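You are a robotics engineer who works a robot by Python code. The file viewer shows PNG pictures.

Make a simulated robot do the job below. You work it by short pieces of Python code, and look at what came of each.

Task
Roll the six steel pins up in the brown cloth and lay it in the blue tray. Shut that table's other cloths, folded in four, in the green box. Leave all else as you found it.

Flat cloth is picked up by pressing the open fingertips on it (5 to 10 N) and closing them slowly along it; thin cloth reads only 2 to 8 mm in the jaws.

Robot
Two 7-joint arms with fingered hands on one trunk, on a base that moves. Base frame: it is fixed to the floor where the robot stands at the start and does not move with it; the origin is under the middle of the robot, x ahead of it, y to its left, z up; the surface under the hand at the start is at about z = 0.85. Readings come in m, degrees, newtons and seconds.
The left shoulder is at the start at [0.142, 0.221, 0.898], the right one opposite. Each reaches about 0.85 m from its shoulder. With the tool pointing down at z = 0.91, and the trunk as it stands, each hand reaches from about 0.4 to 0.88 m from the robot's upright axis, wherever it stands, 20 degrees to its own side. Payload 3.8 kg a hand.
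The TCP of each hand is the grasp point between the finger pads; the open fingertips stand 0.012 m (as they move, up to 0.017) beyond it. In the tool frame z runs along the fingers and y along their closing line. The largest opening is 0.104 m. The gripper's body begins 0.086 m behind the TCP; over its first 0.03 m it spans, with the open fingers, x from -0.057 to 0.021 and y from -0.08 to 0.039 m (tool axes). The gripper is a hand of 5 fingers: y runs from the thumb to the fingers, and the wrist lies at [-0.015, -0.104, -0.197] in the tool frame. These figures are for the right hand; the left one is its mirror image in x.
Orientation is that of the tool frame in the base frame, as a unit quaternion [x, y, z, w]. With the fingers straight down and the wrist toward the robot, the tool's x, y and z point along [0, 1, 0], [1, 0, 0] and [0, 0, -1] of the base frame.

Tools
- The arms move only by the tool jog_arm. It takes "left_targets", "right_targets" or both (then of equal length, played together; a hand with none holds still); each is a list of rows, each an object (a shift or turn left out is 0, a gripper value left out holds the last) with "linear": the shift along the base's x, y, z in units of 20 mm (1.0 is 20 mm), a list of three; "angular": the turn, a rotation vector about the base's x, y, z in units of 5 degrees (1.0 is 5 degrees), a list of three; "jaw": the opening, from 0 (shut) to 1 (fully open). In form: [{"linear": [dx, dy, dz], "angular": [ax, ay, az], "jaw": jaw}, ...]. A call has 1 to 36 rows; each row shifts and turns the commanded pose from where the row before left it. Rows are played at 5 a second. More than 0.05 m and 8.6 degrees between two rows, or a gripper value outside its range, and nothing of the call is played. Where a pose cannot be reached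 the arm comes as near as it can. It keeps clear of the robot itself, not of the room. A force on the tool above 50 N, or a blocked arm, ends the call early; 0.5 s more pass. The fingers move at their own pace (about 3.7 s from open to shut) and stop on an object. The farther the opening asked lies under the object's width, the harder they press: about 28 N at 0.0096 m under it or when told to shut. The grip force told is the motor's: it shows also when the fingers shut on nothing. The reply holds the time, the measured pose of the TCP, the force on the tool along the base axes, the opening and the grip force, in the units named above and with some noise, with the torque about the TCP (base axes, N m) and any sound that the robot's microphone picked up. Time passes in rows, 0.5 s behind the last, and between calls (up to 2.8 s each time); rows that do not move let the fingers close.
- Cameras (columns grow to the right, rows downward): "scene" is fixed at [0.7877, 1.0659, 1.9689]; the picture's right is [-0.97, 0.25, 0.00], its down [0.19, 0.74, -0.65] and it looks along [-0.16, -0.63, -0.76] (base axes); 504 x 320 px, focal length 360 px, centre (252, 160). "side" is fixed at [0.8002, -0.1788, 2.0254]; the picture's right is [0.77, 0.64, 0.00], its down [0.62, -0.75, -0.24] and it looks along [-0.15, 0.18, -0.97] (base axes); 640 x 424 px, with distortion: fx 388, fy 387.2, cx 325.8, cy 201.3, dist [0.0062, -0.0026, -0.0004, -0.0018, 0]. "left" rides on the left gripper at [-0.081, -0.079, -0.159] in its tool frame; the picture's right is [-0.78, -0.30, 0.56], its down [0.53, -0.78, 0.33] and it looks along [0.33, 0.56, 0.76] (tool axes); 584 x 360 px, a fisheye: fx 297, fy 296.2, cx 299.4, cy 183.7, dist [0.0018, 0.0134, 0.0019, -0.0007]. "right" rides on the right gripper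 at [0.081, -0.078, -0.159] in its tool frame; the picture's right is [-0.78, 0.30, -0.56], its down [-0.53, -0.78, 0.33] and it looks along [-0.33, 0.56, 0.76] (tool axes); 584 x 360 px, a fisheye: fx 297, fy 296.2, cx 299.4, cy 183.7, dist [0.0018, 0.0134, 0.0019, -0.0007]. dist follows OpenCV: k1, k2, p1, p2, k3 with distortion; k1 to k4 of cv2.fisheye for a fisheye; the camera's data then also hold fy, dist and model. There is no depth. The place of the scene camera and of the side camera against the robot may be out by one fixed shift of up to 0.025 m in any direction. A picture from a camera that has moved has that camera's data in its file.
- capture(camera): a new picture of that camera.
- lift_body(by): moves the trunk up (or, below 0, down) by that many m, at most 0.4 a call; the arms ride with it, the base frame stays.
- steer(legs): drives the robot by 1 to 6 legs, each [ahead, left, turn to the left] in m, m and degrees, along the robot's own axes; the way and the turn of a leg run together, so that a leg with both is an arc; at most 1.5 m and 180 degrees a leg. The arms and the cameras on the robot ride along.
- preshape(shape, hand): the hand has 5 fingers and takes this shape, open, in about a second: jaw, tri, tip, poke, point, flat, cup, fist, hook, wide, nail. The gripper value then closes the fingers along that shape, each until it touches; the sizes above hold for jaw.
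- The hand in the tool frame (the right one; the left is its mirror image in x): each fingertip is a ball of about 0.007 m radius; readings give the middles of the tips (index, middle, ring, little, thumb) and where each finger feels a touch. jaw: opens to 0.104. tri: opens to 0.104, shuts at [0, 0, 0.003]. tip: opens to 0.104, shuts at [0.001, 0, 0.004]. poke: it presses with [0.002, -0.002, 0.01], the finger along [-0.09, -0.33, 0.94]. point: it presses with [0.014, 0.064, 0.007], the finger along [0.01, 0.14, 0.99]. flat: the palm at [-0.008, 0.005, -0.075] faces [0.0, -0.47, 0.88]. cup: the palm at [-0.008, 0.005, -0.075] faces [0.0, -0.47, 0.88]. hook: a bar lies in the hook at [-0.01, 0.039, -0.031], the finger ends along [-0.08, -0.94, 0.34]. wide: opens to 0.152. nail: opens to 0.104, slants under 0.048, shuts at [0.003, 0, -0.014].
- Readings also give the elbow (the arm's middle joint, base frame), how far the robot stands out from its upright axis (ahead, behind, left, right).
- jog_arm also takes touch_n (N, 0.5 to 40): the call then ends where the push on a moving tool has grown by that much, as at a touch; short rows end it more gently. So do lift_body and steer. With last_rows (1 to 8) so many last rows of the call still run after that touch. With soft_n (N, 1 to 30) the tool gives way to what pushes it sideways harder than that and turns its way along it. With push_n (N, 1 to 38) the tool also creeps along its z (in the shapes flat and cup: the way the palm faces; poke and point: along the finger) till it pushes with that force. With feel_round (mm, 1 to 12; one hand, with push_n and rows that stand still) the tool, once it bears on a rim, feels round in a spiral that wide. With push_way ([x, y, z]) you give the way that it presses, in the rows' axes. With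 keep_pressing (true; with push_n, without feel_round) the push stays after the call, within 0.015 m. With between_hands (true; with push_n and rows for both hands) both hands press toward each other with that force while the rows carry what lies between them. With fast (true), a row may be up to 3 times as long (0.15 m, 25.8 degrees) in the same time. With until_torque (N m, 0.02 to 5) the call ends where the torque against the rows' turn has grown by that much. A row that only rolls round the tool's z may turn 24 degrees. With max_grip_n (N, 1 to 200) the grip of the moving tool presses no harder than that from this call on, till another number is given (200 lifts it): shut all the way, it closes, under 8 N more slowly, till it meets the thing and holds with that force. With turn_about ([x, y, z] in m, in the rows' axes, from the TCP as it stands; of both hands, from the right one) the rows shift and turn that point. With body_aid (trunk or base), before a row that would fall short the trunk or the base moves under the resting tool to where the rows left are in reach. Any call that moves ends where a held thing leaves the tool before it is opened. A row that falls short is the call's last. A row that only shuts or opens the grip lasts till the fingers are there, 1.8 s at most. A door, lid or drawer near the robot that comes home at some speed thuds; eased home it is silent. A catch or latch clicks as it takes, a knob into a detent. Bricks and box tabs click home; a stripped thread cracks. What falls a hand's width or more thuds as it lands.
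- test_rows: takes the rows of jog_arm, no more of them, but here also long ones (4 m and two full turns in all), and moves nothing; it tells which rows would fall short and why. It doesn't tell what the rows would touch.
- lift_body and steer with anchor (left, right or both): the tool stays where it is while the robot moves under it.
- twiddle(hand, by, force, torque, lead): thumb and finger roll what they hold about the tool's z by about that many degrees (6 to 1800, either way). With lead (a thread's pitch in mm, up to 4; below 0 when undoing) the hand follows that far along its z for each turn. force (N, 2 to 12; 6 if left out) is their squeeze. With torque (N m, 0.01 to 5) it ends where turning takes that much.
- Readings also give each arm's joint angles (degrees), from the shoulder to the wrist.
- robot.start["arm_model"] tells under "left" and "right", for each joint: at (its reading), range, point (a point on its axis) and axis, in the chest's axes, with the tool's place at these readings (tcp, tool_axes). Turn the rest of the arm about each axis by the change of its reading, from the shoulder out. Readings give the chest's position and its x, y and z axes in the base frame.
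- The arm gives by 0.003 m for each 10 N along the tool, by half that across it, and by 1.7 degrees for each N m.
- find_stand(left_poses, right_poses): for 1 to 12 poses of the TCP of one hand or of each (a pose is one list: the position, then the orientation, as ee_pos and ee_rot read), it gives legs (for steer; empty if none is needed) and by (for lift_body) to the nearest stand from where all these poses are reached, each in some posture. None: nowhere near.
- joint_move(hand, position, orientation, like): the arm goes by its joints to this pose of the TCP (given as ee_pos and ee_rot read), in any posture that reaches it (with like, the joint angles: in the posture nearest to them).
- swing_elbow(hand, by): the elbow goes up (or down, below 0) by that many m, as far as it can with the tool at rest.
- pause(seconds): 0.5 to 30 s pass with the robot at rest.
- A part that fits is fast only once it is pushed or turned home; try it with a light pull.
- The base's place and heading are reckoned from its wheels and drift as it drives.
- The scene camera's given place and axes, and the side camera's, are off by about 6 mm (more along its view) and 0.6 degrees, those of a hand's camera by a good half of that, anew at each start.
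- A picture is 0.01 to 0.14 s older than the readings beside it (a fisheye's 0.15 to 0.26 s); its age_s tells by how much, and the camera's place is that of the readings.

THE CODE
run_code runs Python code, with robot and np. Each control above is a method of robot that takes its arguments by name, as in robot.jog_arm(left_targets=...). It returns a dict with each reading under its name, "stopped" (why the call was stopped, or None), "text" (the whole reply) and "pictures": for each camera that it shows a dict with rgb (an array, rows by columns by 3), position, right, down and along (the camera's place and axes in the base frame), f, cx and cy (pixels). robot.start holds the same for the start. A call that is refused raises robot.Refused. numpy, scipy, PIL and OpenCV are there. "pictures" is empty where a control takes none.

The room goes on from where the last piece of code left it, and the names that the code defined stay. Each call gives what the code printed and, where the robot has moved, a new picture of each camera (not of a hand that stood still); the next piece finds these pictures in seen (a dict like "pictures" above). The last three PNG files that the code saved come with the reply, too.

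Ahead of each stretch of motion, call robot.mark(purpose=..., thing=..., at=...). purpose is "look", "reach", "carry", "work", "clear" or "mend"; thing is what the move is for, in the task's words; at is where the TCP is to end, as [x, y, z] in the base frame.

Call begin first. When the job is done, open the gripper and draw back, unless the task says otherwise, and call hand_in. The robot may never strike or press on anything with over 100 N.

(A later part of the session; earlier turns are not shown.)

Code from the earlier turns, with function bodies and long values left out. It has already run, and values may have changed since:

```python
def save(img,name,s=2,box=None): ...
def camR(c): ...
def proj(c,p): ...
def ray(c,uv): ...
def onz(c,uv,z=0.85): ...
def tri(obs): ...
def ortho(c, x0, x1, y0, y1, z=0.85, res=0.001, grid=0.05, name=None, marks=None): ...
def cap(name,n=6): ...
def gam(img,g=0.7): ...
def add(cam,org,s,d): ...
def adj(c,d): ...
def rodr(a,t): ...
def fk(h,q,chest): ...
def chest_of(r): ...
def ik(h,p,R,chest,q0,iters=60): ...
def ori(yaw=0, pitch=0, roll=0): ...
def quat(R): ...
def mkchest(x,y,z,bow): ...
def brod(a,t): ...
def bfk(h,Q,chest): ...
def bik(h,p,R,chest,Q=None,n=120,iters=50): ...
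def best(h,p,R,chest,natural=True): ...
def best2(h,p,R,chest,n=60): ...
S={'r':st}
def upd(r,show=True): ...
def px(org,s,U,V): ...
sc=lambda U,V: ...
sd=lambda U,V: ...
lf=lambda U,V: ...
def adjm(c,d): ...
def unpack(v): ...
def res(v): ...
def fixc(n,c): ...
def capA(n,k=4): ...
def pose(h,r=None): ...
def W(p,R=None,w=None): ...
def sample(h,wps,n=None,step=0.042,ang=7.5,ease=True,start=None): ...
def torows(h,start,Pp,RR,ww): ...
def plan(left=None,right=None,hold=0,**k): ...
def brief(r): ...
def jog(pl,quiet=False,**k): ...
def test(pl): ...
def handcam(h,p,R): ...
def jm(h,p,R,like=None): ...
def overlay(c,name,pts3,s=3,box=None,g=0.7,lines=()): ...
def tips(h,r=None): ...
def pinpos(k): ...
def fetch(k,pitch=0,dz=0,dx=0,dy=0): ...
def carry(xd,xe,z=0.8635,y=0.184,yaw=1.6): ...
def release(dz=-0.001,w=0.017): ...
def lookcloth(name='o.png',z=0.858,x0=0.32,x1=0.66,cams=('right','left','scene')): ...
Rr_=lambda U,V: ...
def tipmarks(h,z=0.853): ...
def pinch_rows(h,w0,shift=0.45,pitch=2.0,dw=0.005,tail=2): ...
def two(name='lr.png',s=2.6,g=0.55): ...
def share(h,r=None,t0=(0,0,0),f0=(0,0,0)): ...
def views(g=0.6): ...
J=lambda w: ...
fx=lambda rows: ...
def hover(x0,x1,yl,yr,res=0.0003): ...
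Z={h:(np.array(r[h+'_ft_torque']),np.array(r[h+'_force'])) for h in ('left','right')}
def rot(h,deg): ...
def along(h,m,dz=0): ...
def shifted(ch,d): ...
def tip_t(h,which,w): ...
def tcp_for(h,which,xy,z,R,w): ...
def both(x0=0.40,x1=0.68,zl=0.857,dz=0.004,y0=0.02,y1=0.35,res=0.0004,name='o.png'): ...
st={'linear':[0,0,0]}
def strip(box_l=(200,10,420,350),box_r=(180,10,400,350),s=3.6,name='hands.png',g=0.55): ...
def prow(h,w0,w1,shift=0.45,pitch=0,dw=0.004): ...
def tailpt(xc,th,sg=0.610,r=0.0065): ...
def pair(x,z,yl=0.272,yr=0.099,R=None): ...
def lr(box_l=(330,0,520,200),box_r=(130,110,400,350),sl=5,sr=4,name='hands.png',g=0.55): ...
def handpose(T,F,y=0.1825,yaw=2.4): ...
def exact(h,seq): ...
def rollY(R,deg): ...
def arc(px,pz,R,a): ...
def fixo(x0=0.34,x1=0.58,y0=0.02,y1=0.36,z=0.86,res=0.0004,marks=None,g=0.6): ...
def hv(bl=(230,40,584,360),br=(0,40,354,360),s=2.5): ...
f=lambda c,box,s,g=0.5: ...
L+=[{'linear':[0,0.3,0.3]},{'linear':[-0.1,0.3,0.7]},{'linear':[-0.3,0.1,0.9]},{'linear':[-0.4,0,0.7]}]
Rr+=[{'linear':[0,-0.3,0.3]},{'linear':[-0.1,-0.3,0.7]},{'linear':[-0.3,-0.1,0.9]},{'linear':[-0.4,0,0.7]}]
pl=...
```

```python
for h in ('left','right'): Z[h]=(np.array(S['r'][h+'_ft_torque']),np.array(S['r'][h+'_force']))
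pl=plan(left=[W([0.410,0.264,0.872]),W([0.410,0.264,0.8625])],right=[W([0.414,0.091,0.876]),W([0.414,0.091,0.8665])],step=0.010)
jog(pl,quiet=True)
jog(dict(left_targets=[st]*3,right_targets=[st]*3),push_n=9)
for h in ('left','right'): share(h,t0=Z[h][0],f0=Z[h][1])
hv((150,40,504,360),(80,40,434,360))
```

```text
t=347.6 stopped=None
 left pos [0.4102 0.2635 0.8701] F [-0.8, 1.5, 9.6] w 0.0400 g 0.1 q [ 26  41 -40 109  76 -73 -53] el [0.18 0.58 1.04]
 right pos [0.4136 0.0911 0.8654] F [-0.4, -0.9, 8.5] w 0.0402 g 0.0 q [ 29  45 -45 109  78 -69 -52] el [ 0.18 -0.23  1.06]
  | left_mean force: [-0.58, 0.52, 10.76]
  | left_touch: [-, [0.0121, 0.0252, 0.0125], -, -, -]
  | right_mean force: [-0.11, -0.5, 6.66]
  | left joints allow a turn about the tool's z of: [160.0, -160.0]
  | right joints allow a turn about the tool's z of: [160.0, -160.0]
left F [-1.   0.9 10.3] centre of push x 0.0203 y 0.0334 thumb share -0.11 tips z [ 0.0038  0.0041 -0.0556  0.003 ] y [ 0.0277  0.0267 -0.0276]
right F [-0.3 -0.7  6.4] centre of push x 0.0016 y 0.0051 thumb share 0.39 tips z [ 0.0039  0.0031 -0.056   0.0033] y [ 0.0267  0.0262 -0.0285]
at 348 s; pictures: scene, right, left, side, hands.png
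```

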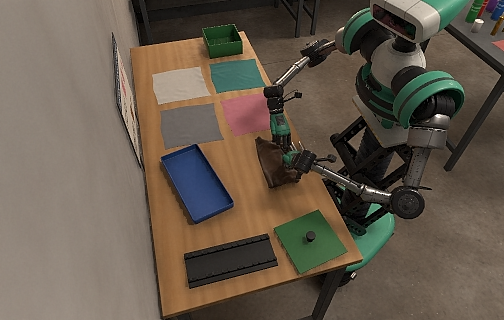

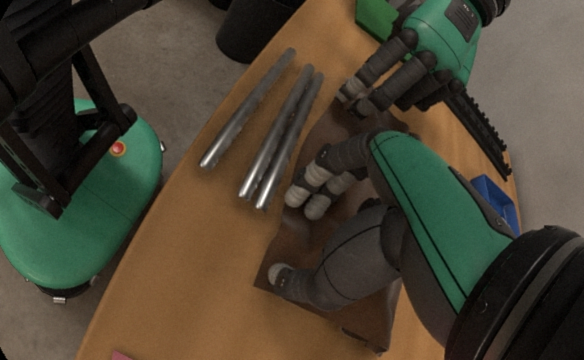

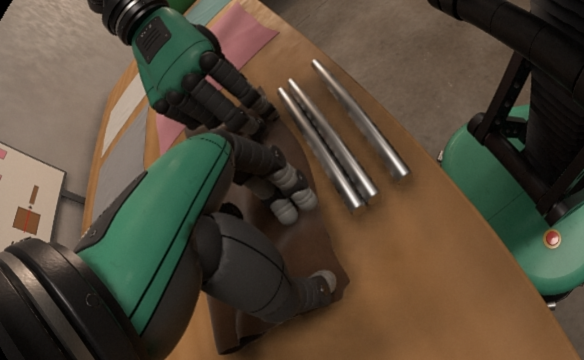

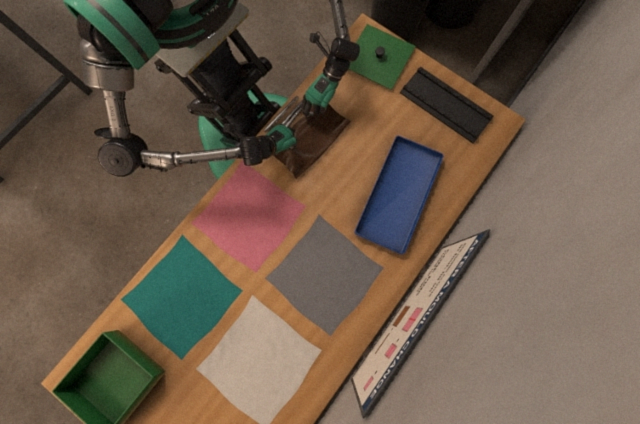

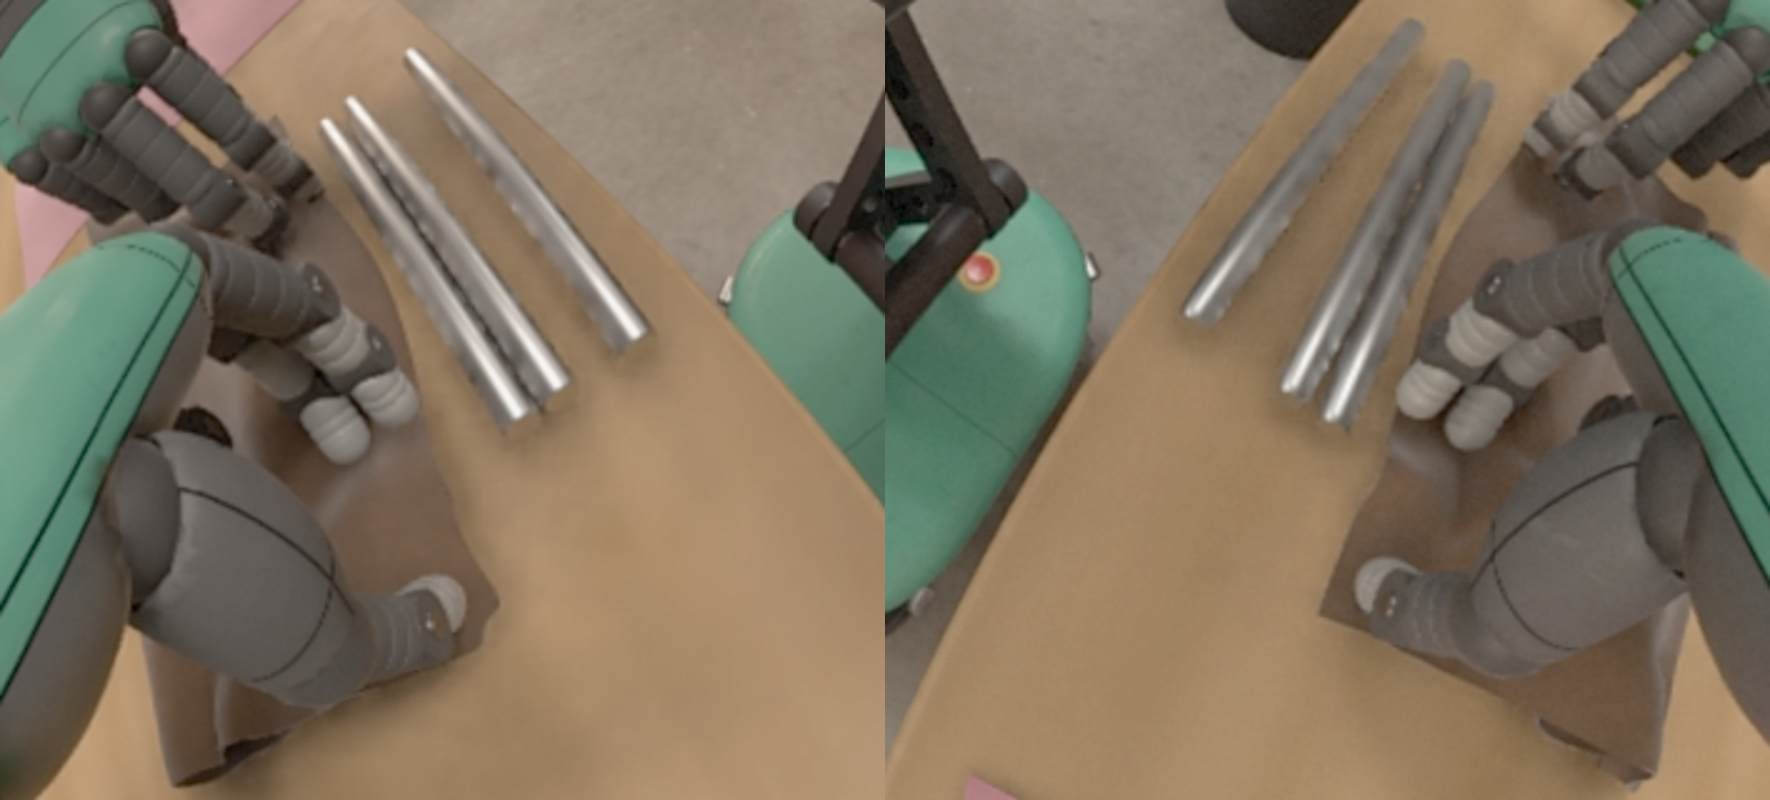

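```python
R2=ori(-103,0.8); th=np.array([0.4115,0.291]); o=R2@np.array([0,-0.028,0.003]); p2=[th[0]-o[0],th[1]-o[1]]
pl=plan(left=[W([0.409,0.2637,0.8765],ori(-97,0.8)),W([p2[0],p2[1],0.8745],R2),W([p2[0],p2[1],0.8675],R2)],step=0.006,ang=4)
jog(pl)
jog(dict(left_targets=[st]*3,right_targets=[st]*3),push_n=9)
for h in ('left','right'): share(h,t0=Z[h][0],f0=Z[h][1])
hv((150,40,504,360),(80,40,434,360))
```

```text
t=350.5 stopped=None
 left pos [0.4046 0.2637 0.8634] F [0.3, -0.2, 0.5] w 0.0409 g 0.1 q [ 28  40 -43 106  78 -78 -61] el [0.19 0.57 1.04]
 right pos [0.4141 0.0907 0.8656] F [-0.8, -1.5, 10.2] w 0.0393 g 0.0 q [ 29  45 -45 109  78 -69 -52] el [ 0.18 -0.23  1.06]
  | left joints allow a turn about the tool's z of: [150.0, -160.0]
t=351.5 stopped=None
 left pos [0.405  0.264  0.8596] F [0.4, 0.3, 9.3] w 0.0414 g 0.0 q [ 28  39 -43 105  78 -78 -61] el [0.19 0.57 1.04]
 right pos [0.4143 0.0917 0.8659] F [1.4, -0.4, 8.8] w 0.0396 g 0.0 q [ 29  45 -45 109  78 -69 -52] el [ 0.18 -0.23  1.06]
  | left_mean force: [0.22, -0.06, 5.63]
  | right_mean force: [0.41, -0.77, 8.3]
  | left joints allow a turn about the tool's z of: [150.0, -170.0]
  | right joints allow a turn about the tool's z of: [160.0, -160.0]
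left F [-0.2  0.3  5.1] centre of push x -0.0017 y -0.0127 thumb share 0.73 tips z [ 0.0038  0.0041 -0.0556  0.003 ] y [ 0.0277  0.0267 -0.0276]
right F [ 0.2 -1.   8. ] centre of push x -0.0038 y 0.0228 thumb share 0.07 tips z [ 0.0039  0.0044 -0.056   0.0033] y [ 0.0267  0.0269 -0.0285]
at 352 s; pictures: scene, left, side, hands.png
```

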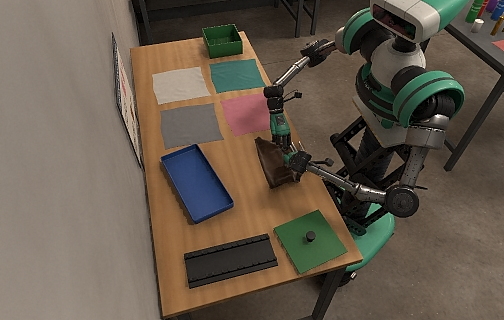

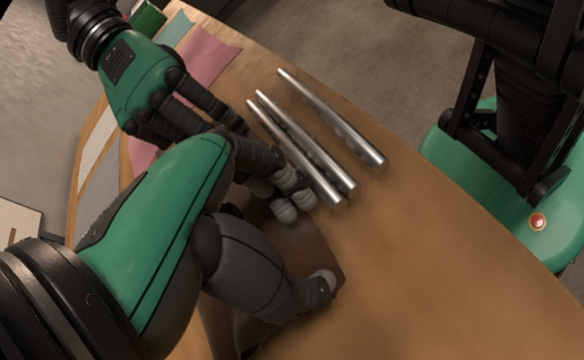

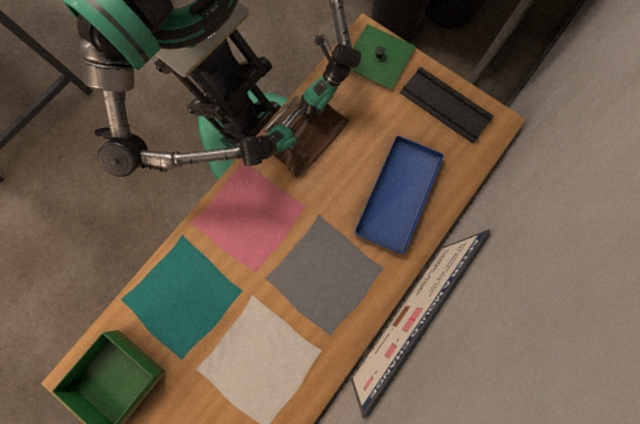

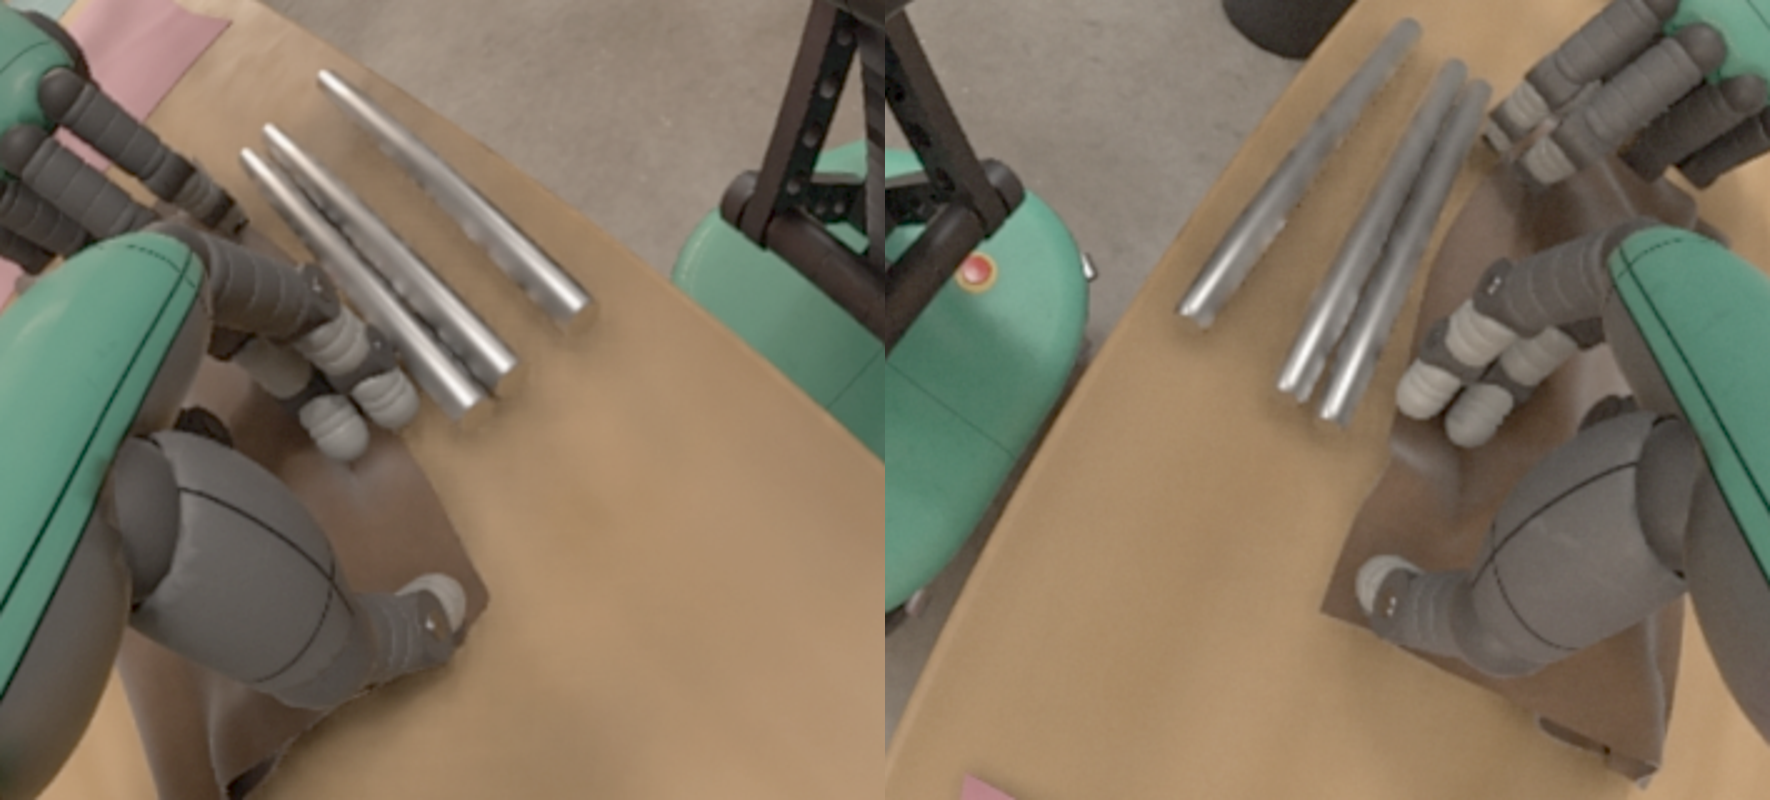

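```python
jog(dict(left_targets=prow('left',0.04,0.016,pitch=-0.5),right_targets=prow('right',0.04,0.016,pitch=0.2)),push_n=9,max_grip_n=15,quiet=True)
rows=[{'linear':[0,0,0],'jaw':0.0}]+[st]*2
jog(dict(left_targets=rows,right_targets=rows),push_n=5,max_grip_n=15)
hv((150,40,504,360),(80,40,434,360))
```

```text
t=354.6 stopped=None
 left pos [0.4012 0.2522 0.858 ] F [-0.4, -3.4, 5.6] w 0.0072 g 14.7 q [ 28  38 -44 106  76 -77 -60] el [0.19 0.57 1.04]
 right pos [0.4134 0.103  0.8646] F [1.2, 3.5, 6.2] w 0.0057 g 14.9 q [ 29  43 -46 109  77 -69 -50] el [ 0.19 -0.22  1.05]
  | left_mean force: [0.46, -3.23, 5.54]
  | right_mean force: [0.82, 3.45, 6.05]
  | left joints allow a turn about the tool's z of: [150.0, -160.0]
  | right joints allow a turn about the tool's z of: [160.0, -160.0]
at 355 s; pictures: scene, right, left, side, hands.png
```

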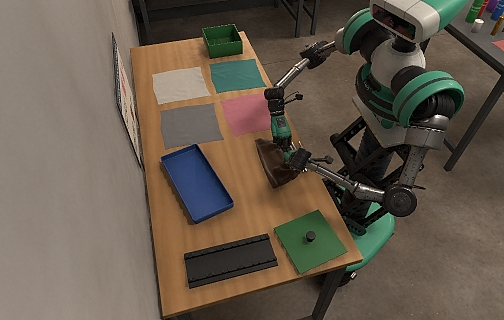

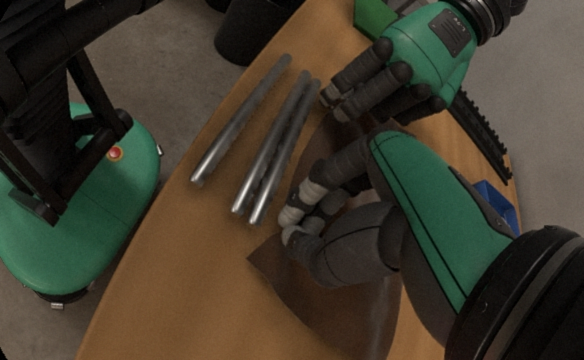

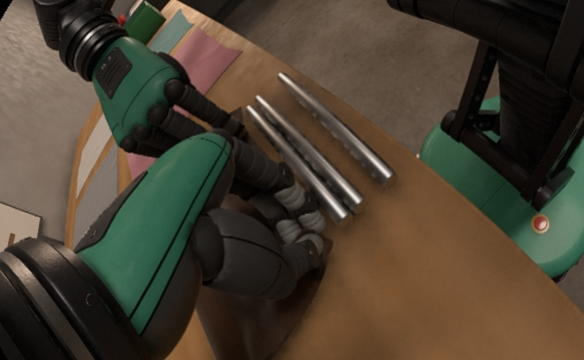

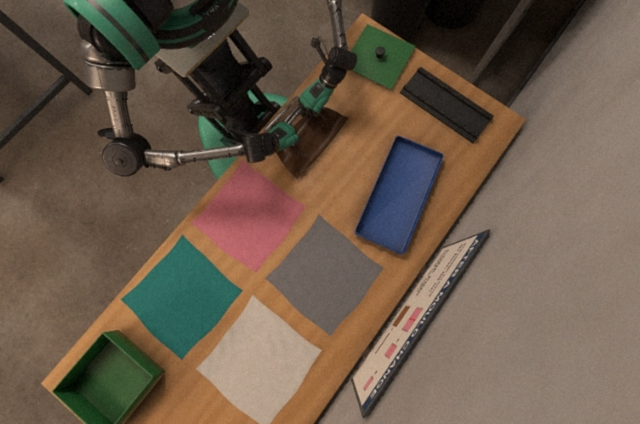

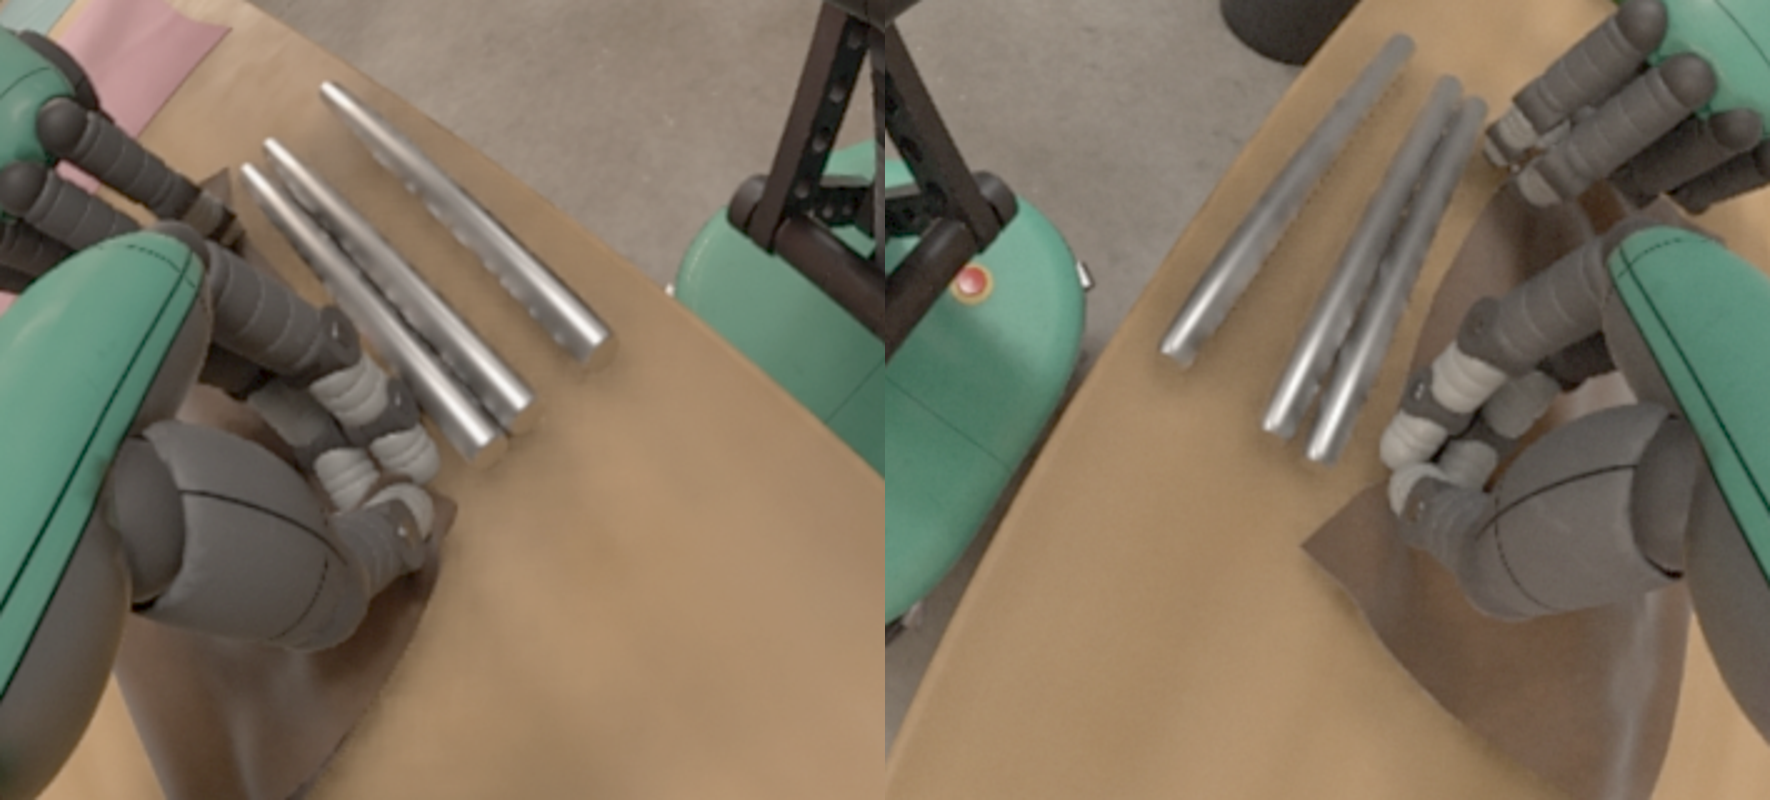

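```python
pl=plan(left=[W([0.403,0.252,0.871]),W([0.412,0.254,0.895],ori(-98,0))],right=[W([0.415,0.103,0.877]),W([0.423,0.102,0.900])],step=0.008)
jog(pl); hv((150,40,504,360),(80,40,434,360))
```

```text
t=356.4 stopped=None
 left pos [0.4134 0.2553 0.8923] F [0.1, -1.5, 0.4] w 0.0067 g 15.0 q [ 30  39 -42 109  77 -79 -53] el [0.2  0.57 1.05]
 right pos [0.4231 0.1007 0.8969] F [0.1, 1.5, -0.2] w 0.0045 g 15.3 q [ 32  43 -44 110  79 -72 -48] el [ 0.2  -0.22  1.06]
  | left joints allow a turn about the tool's z of: [150.0, -150.0]
  | right joints allow a turn about the tool's z of: [150.0, -150.0]
at 357 s; pictures: scene, right, left, side, hands.png
```

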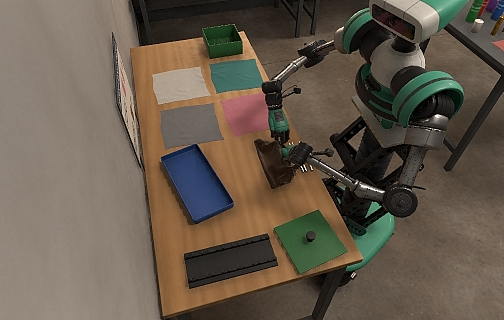

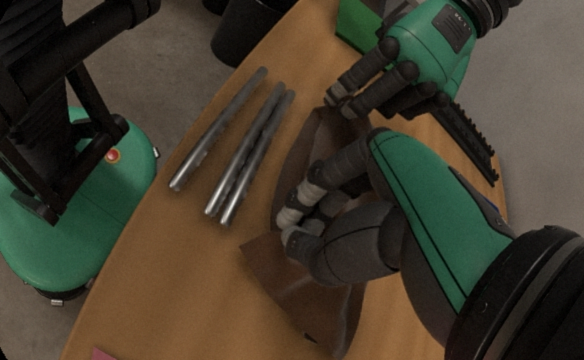

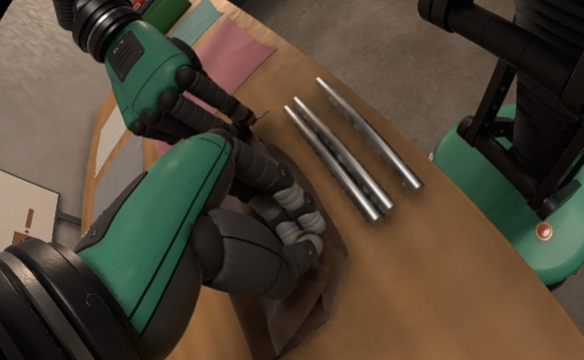

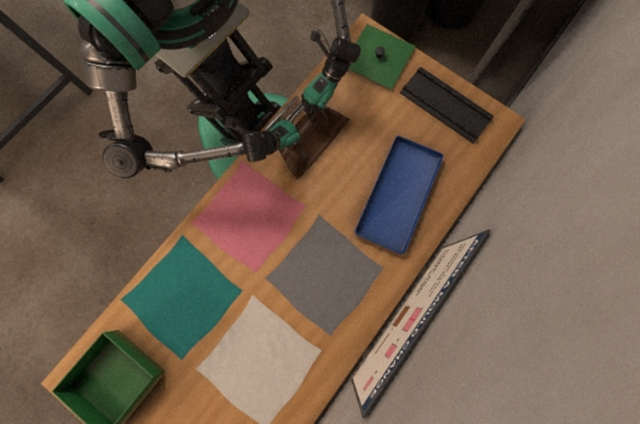

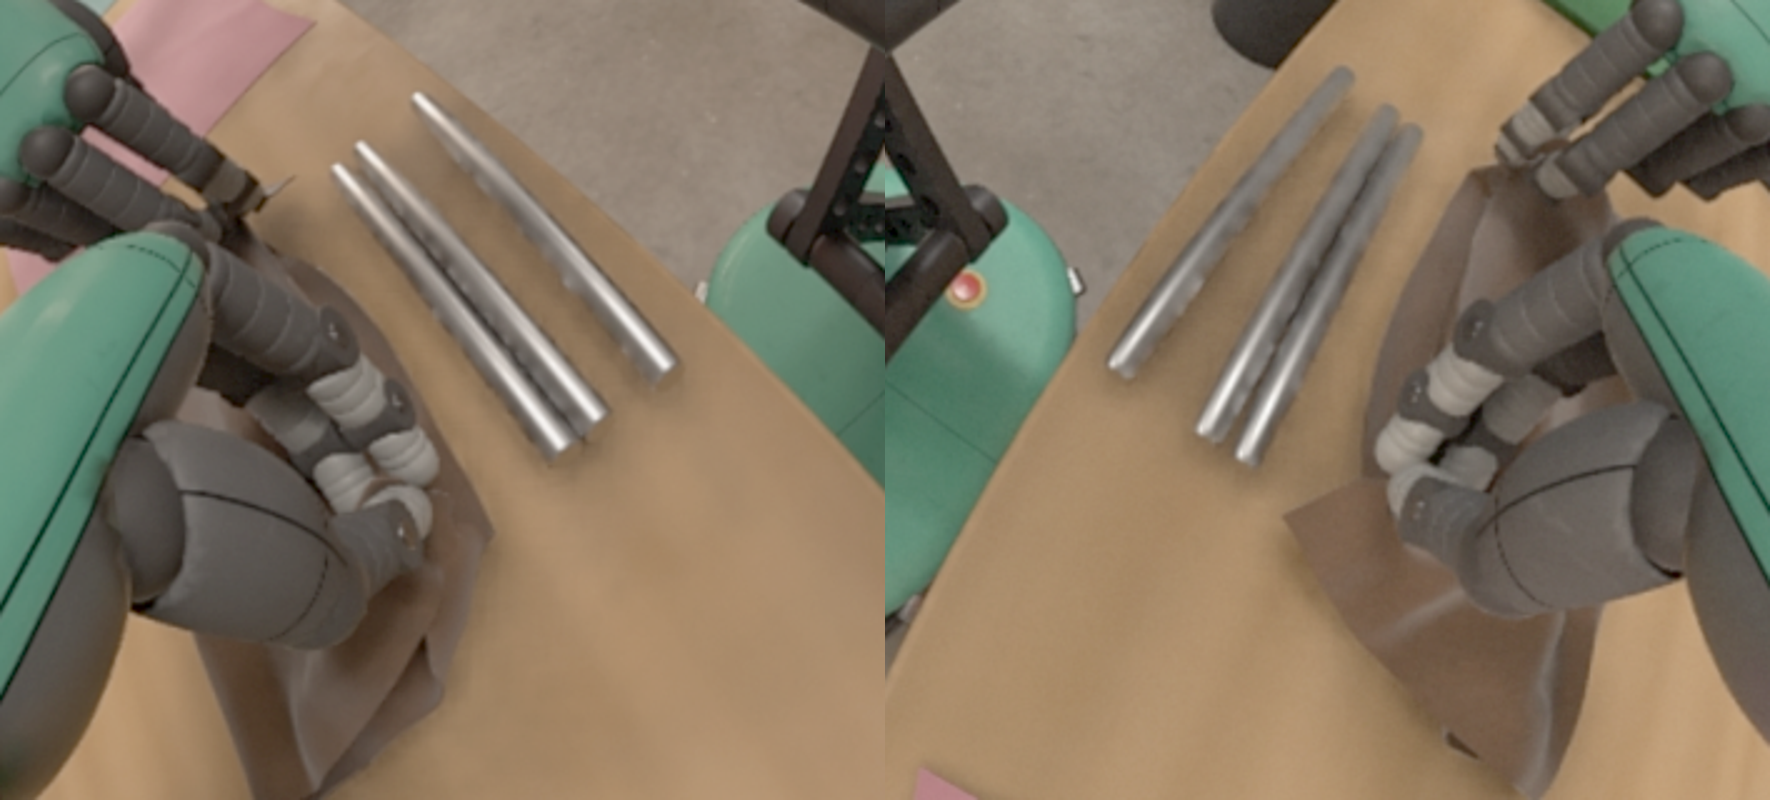

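```python
L=[W([0.44,0.254,0.935],ori(-94)),W([0.49,0.254,0.96],ori(-90)),W([0.55,0.254,0.96],ori(-87)),W([0.60,0.254,0.935],ori(-84)),W([0.628,0.254,0.90],ori(-82))]
Rr=[W([0.447,0.103,0.939],ori(91)),W([0.495,0.103,0.964],ori(89)),W([0.553,0.103,0.964],ori(87)),W([0.602,0.103,0.939],ori(84)),W([0.628,0.103,0.904],ori(82))]
pl=plan(left=L,right=Rr,step=0.018); test(pl); jog(pl); both(0.34,0.68,zl=0.853,res=0.00045); hv((200,0,584,360),(0,0,384,360),2.2)
```

```text
every row is in reach
left fingertips at the last pose, as now bent (base frame): [[0.622, 0.244, 0.896], [0.639, 0.249, 0.897], [0.652, 0.263, 0.964], [0.664, 0.265, 0.969], [0.627, 0.258, 0.899]]
right fingertips at the last pose, as now bent (base frame): [[0.62, 0.112, 0.901], [0.637, 0.107, 0.902], [0.652, 0.096, 0.969], [0.664, 0.092, 0.974], [0.625, 0.101, 0.904]]
t=360.6 stopped=None
 left pos [0.6279 0.2543 0.8995] F [-0.5, -0.9, 0.3] w 0.0066 g 14.7 q [ 57  16 -42  54  74 -76 -63] el [0.31 0.46 1.1 ]
 right pos [0.628  0.1029 0.9037] F [0.4, 0.8, 0.2] w 0.0045 g 14.5 q [ 59  17 -45  54  77 -75 -64] el [ 0.32 -0.1   1.1 ]
  | left joints allow a turn about the tool's z of: [20.0, -170.0]
  | right joints allow a turn about the tool's z of: [170.0, -20.0]
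at 361 s; pictures: scene, right, left, side, o.png, hands.png
```

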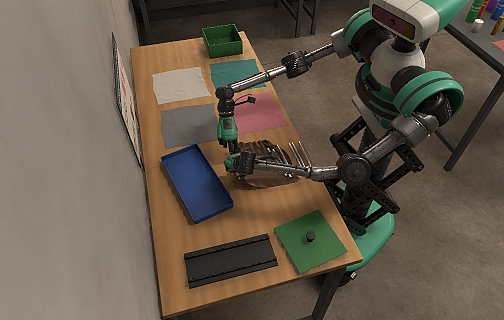

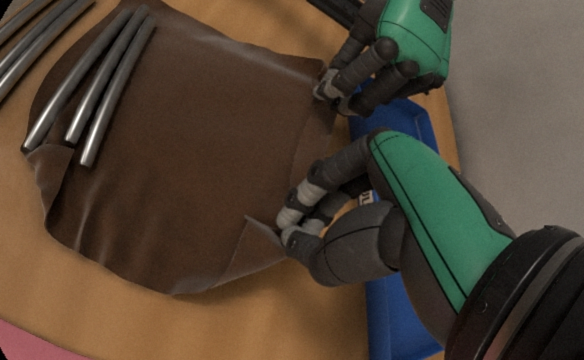

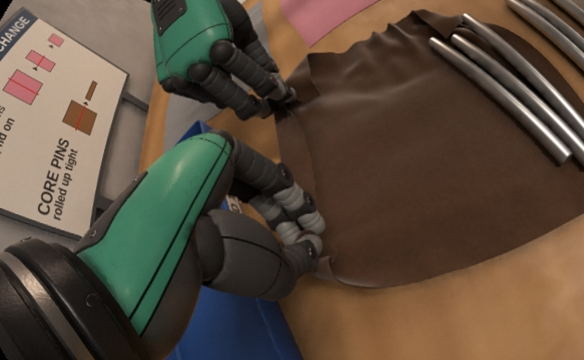

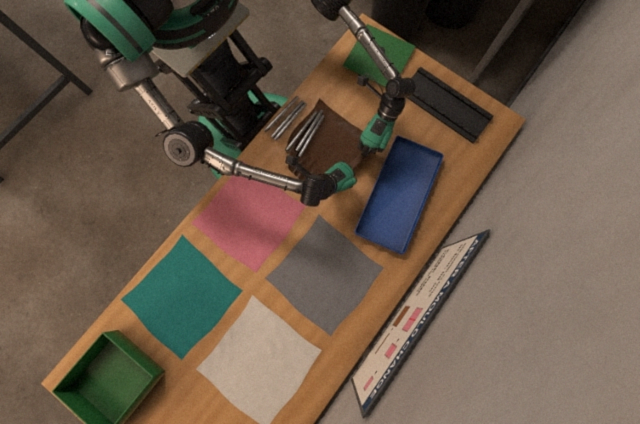

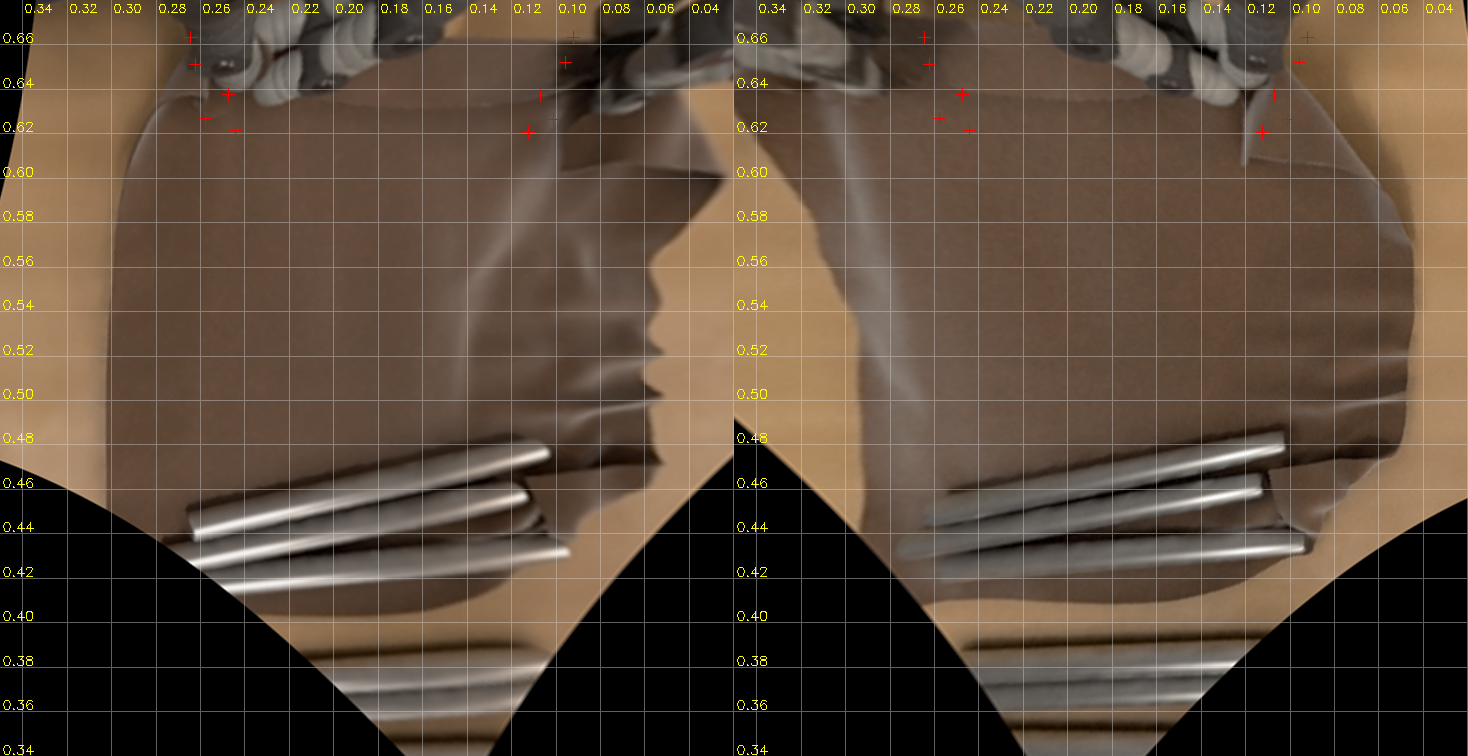

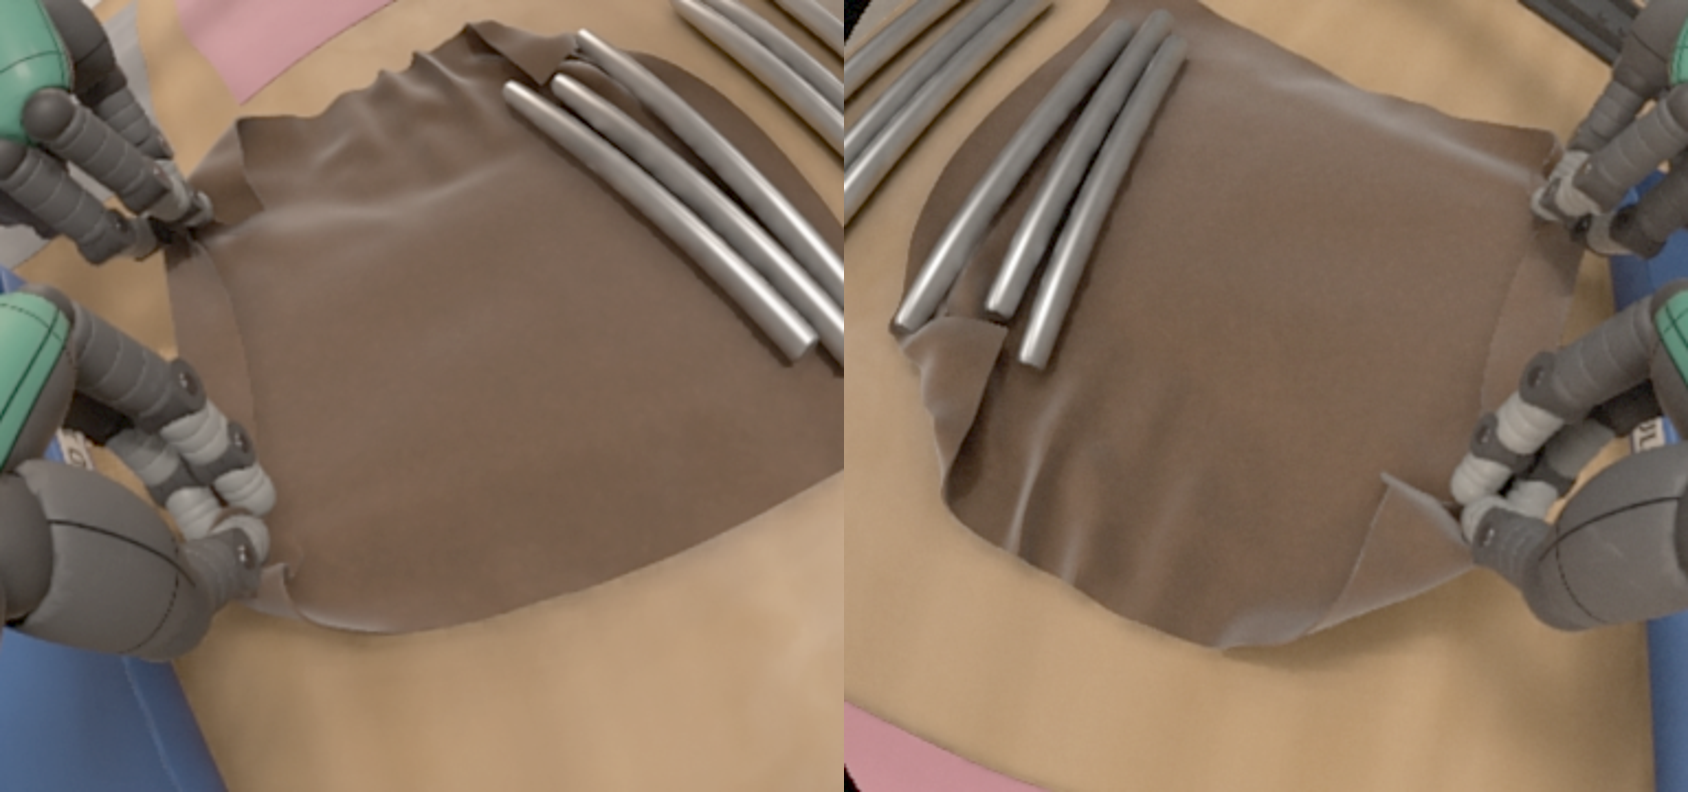

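```python
L=[{'linear':[0.25,0,0]},{'linear':[0.2,0,0]}]+[{'linear':[0.03,0.14,0.03],'jaw':J(w)} for w in (0.010,0.016,0.022,0.028,0.034,0.04)]
Rr=[{'linear':[0.25,0,0]},{'linear':[0.2,0,0]}]+[{'linear':[0.03,-0.14,0.03],'jaw':J(w)} for w in (0.010,0.016,0.022,0.028,0.034,0.04)]
jog(dict(left_targets=L,right_targets=Rr)); both(0.34,0.70,zl=0.852,res=0.00045); hv((200,0,584,360),(0,0,384,360),2.2)
```

```text
t=362.7 stopped=None
 left pos [0.6405 0.2712 0.9031] F [0.3, -0.5, 0.8] w 0.0378 g 0.1 q [ 59  15 -41  48  74 -77 -67] el [0.32 0.46 1.11]
 right pos [0.6407 0.0862 0.9073] F [0.5, 0.4, -0.3] w 0.0376 g 0.1 q [ 61  16 -44  48  78 -76 -68] el [ 0.32 -0.1   1.11]
  | left joints allow a turn about the tool's z of: [10.0, -170.0]
  | right joints allow a turn about the tool's z of: [170.0, -10.0]
at 363 s; pictures: scene, right, left, side, o.png, hands.png
```

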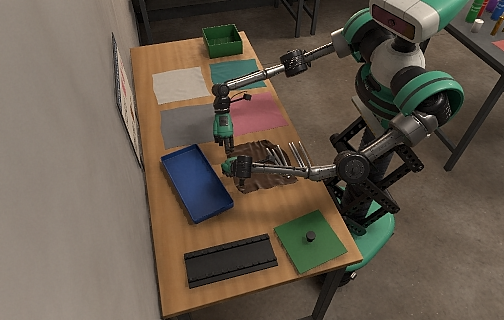

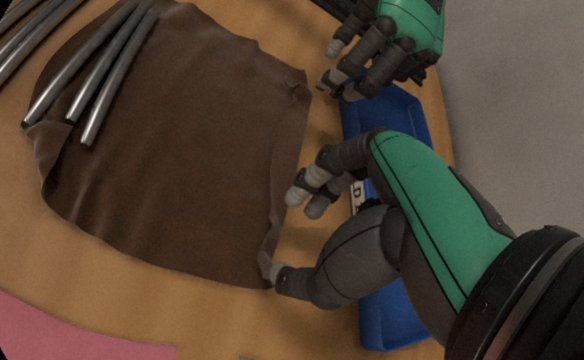

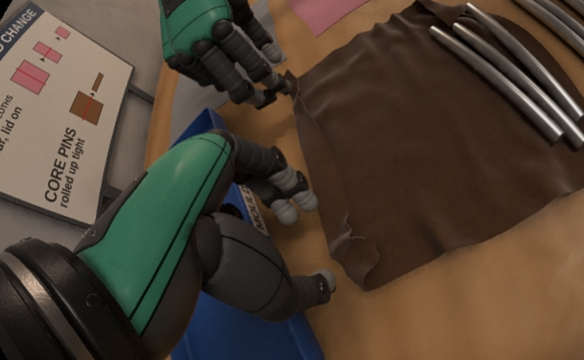

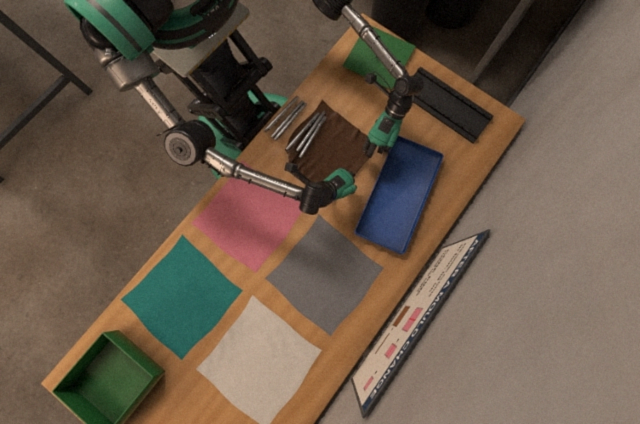

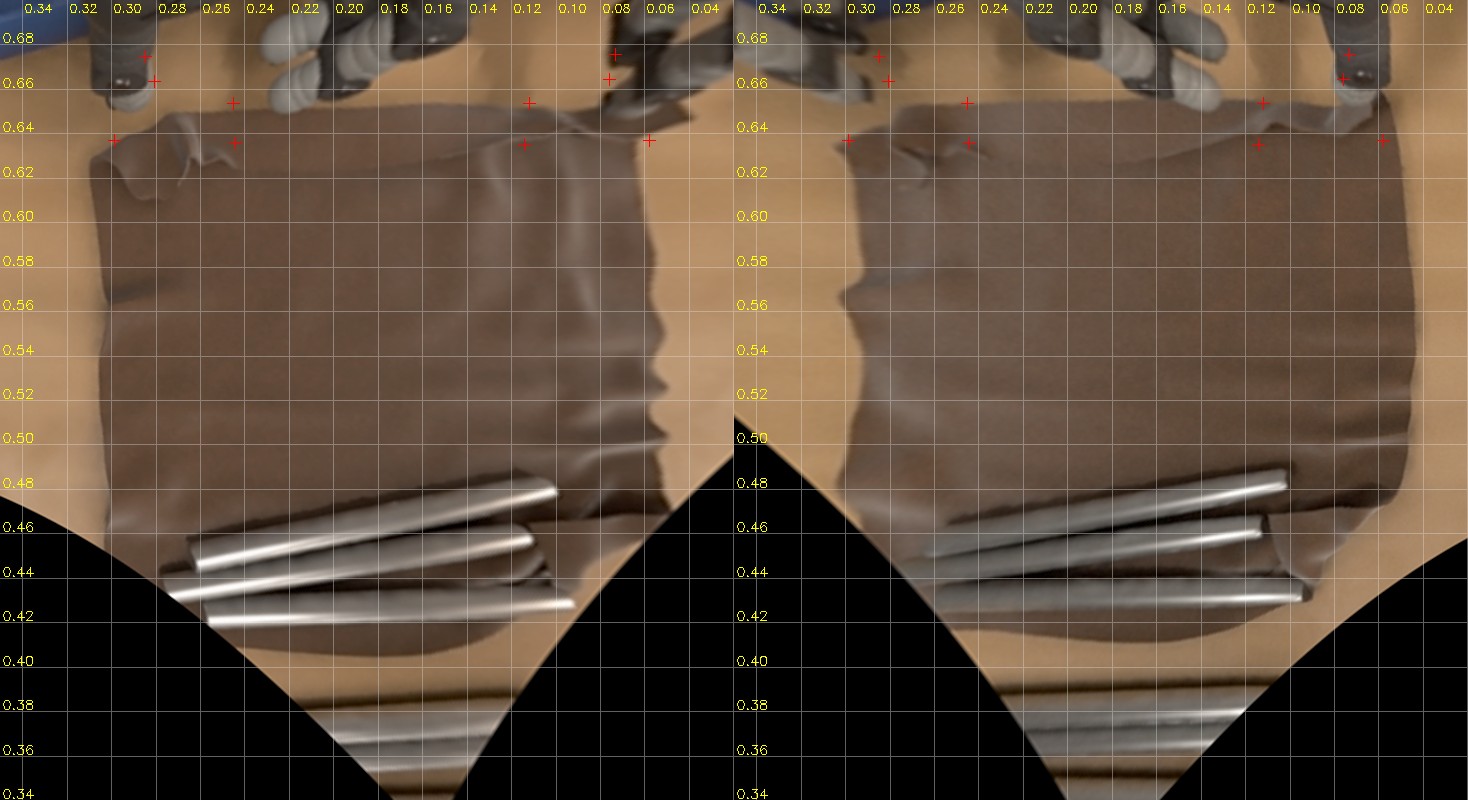

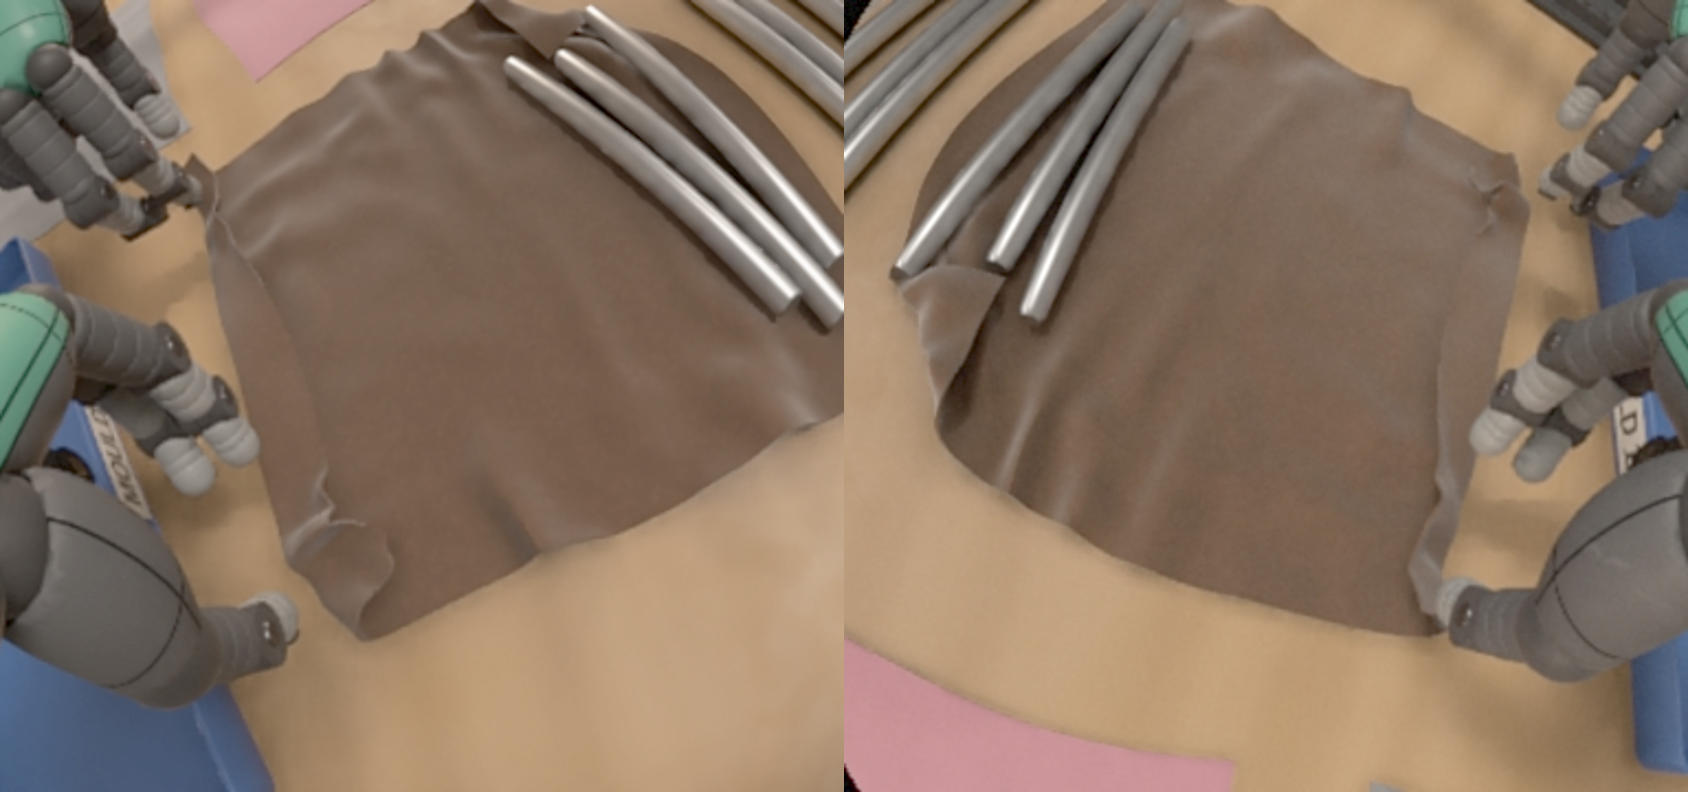

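```python
robot.mark(purpose='work',thing='far edge of the brown cloth, brushed flat',at=[0.662,0.262,0.864])
RL=ori(-82,0); RR=ori(82,0)
L=[W([0.612,0.266,0.887],RL,0.052),W([0.596,0.264,0.869],RL,0.055),W([0.602,0.264,0.8630],RL),W([0.63,0.264,0.8628],RL),W([0.650,0.264,0.8628],ori(-79,0)),W([0.662,0.264,0.866],ori(-75,0))]
Rr=[W([0.616,0.094,0.892],RR,0.052),W([0.602,0.098,0.874],RR,0.055),W([0.608,0.098,0.8682],RR),W([0.634,0.098,0.868],RR),W([0.652,0.098,0.868],ori(79,0)),W([0.664,0.098,0.871],ori(75,0))]
pl=plan(left=L,right=Rr,step=0.011); print(len(pl['left_targets'])); print(robot.test_rows(**pl)['text'])
```

```text
13
every row is in reach
left fingertips at the last pose, as now bent (base frame): [[0.661, 0.235, 0.862], [0.678, 0.24, 0.862], [0.685, 0.277, 0.922], [0.695, 0.281, 0.928], [0.655, 0.291, 0.863]]
right fingertips at the last pose, as now bent (base frame): [[0.662, 0.127, 0.867], [0.679, 0.122, 0.867], [0.686, 0.085, 0.927], [0.697, 0.081, 0.933], [0.656, 0.071, 0.868]]
at 363 s; pictures: scene, side
```

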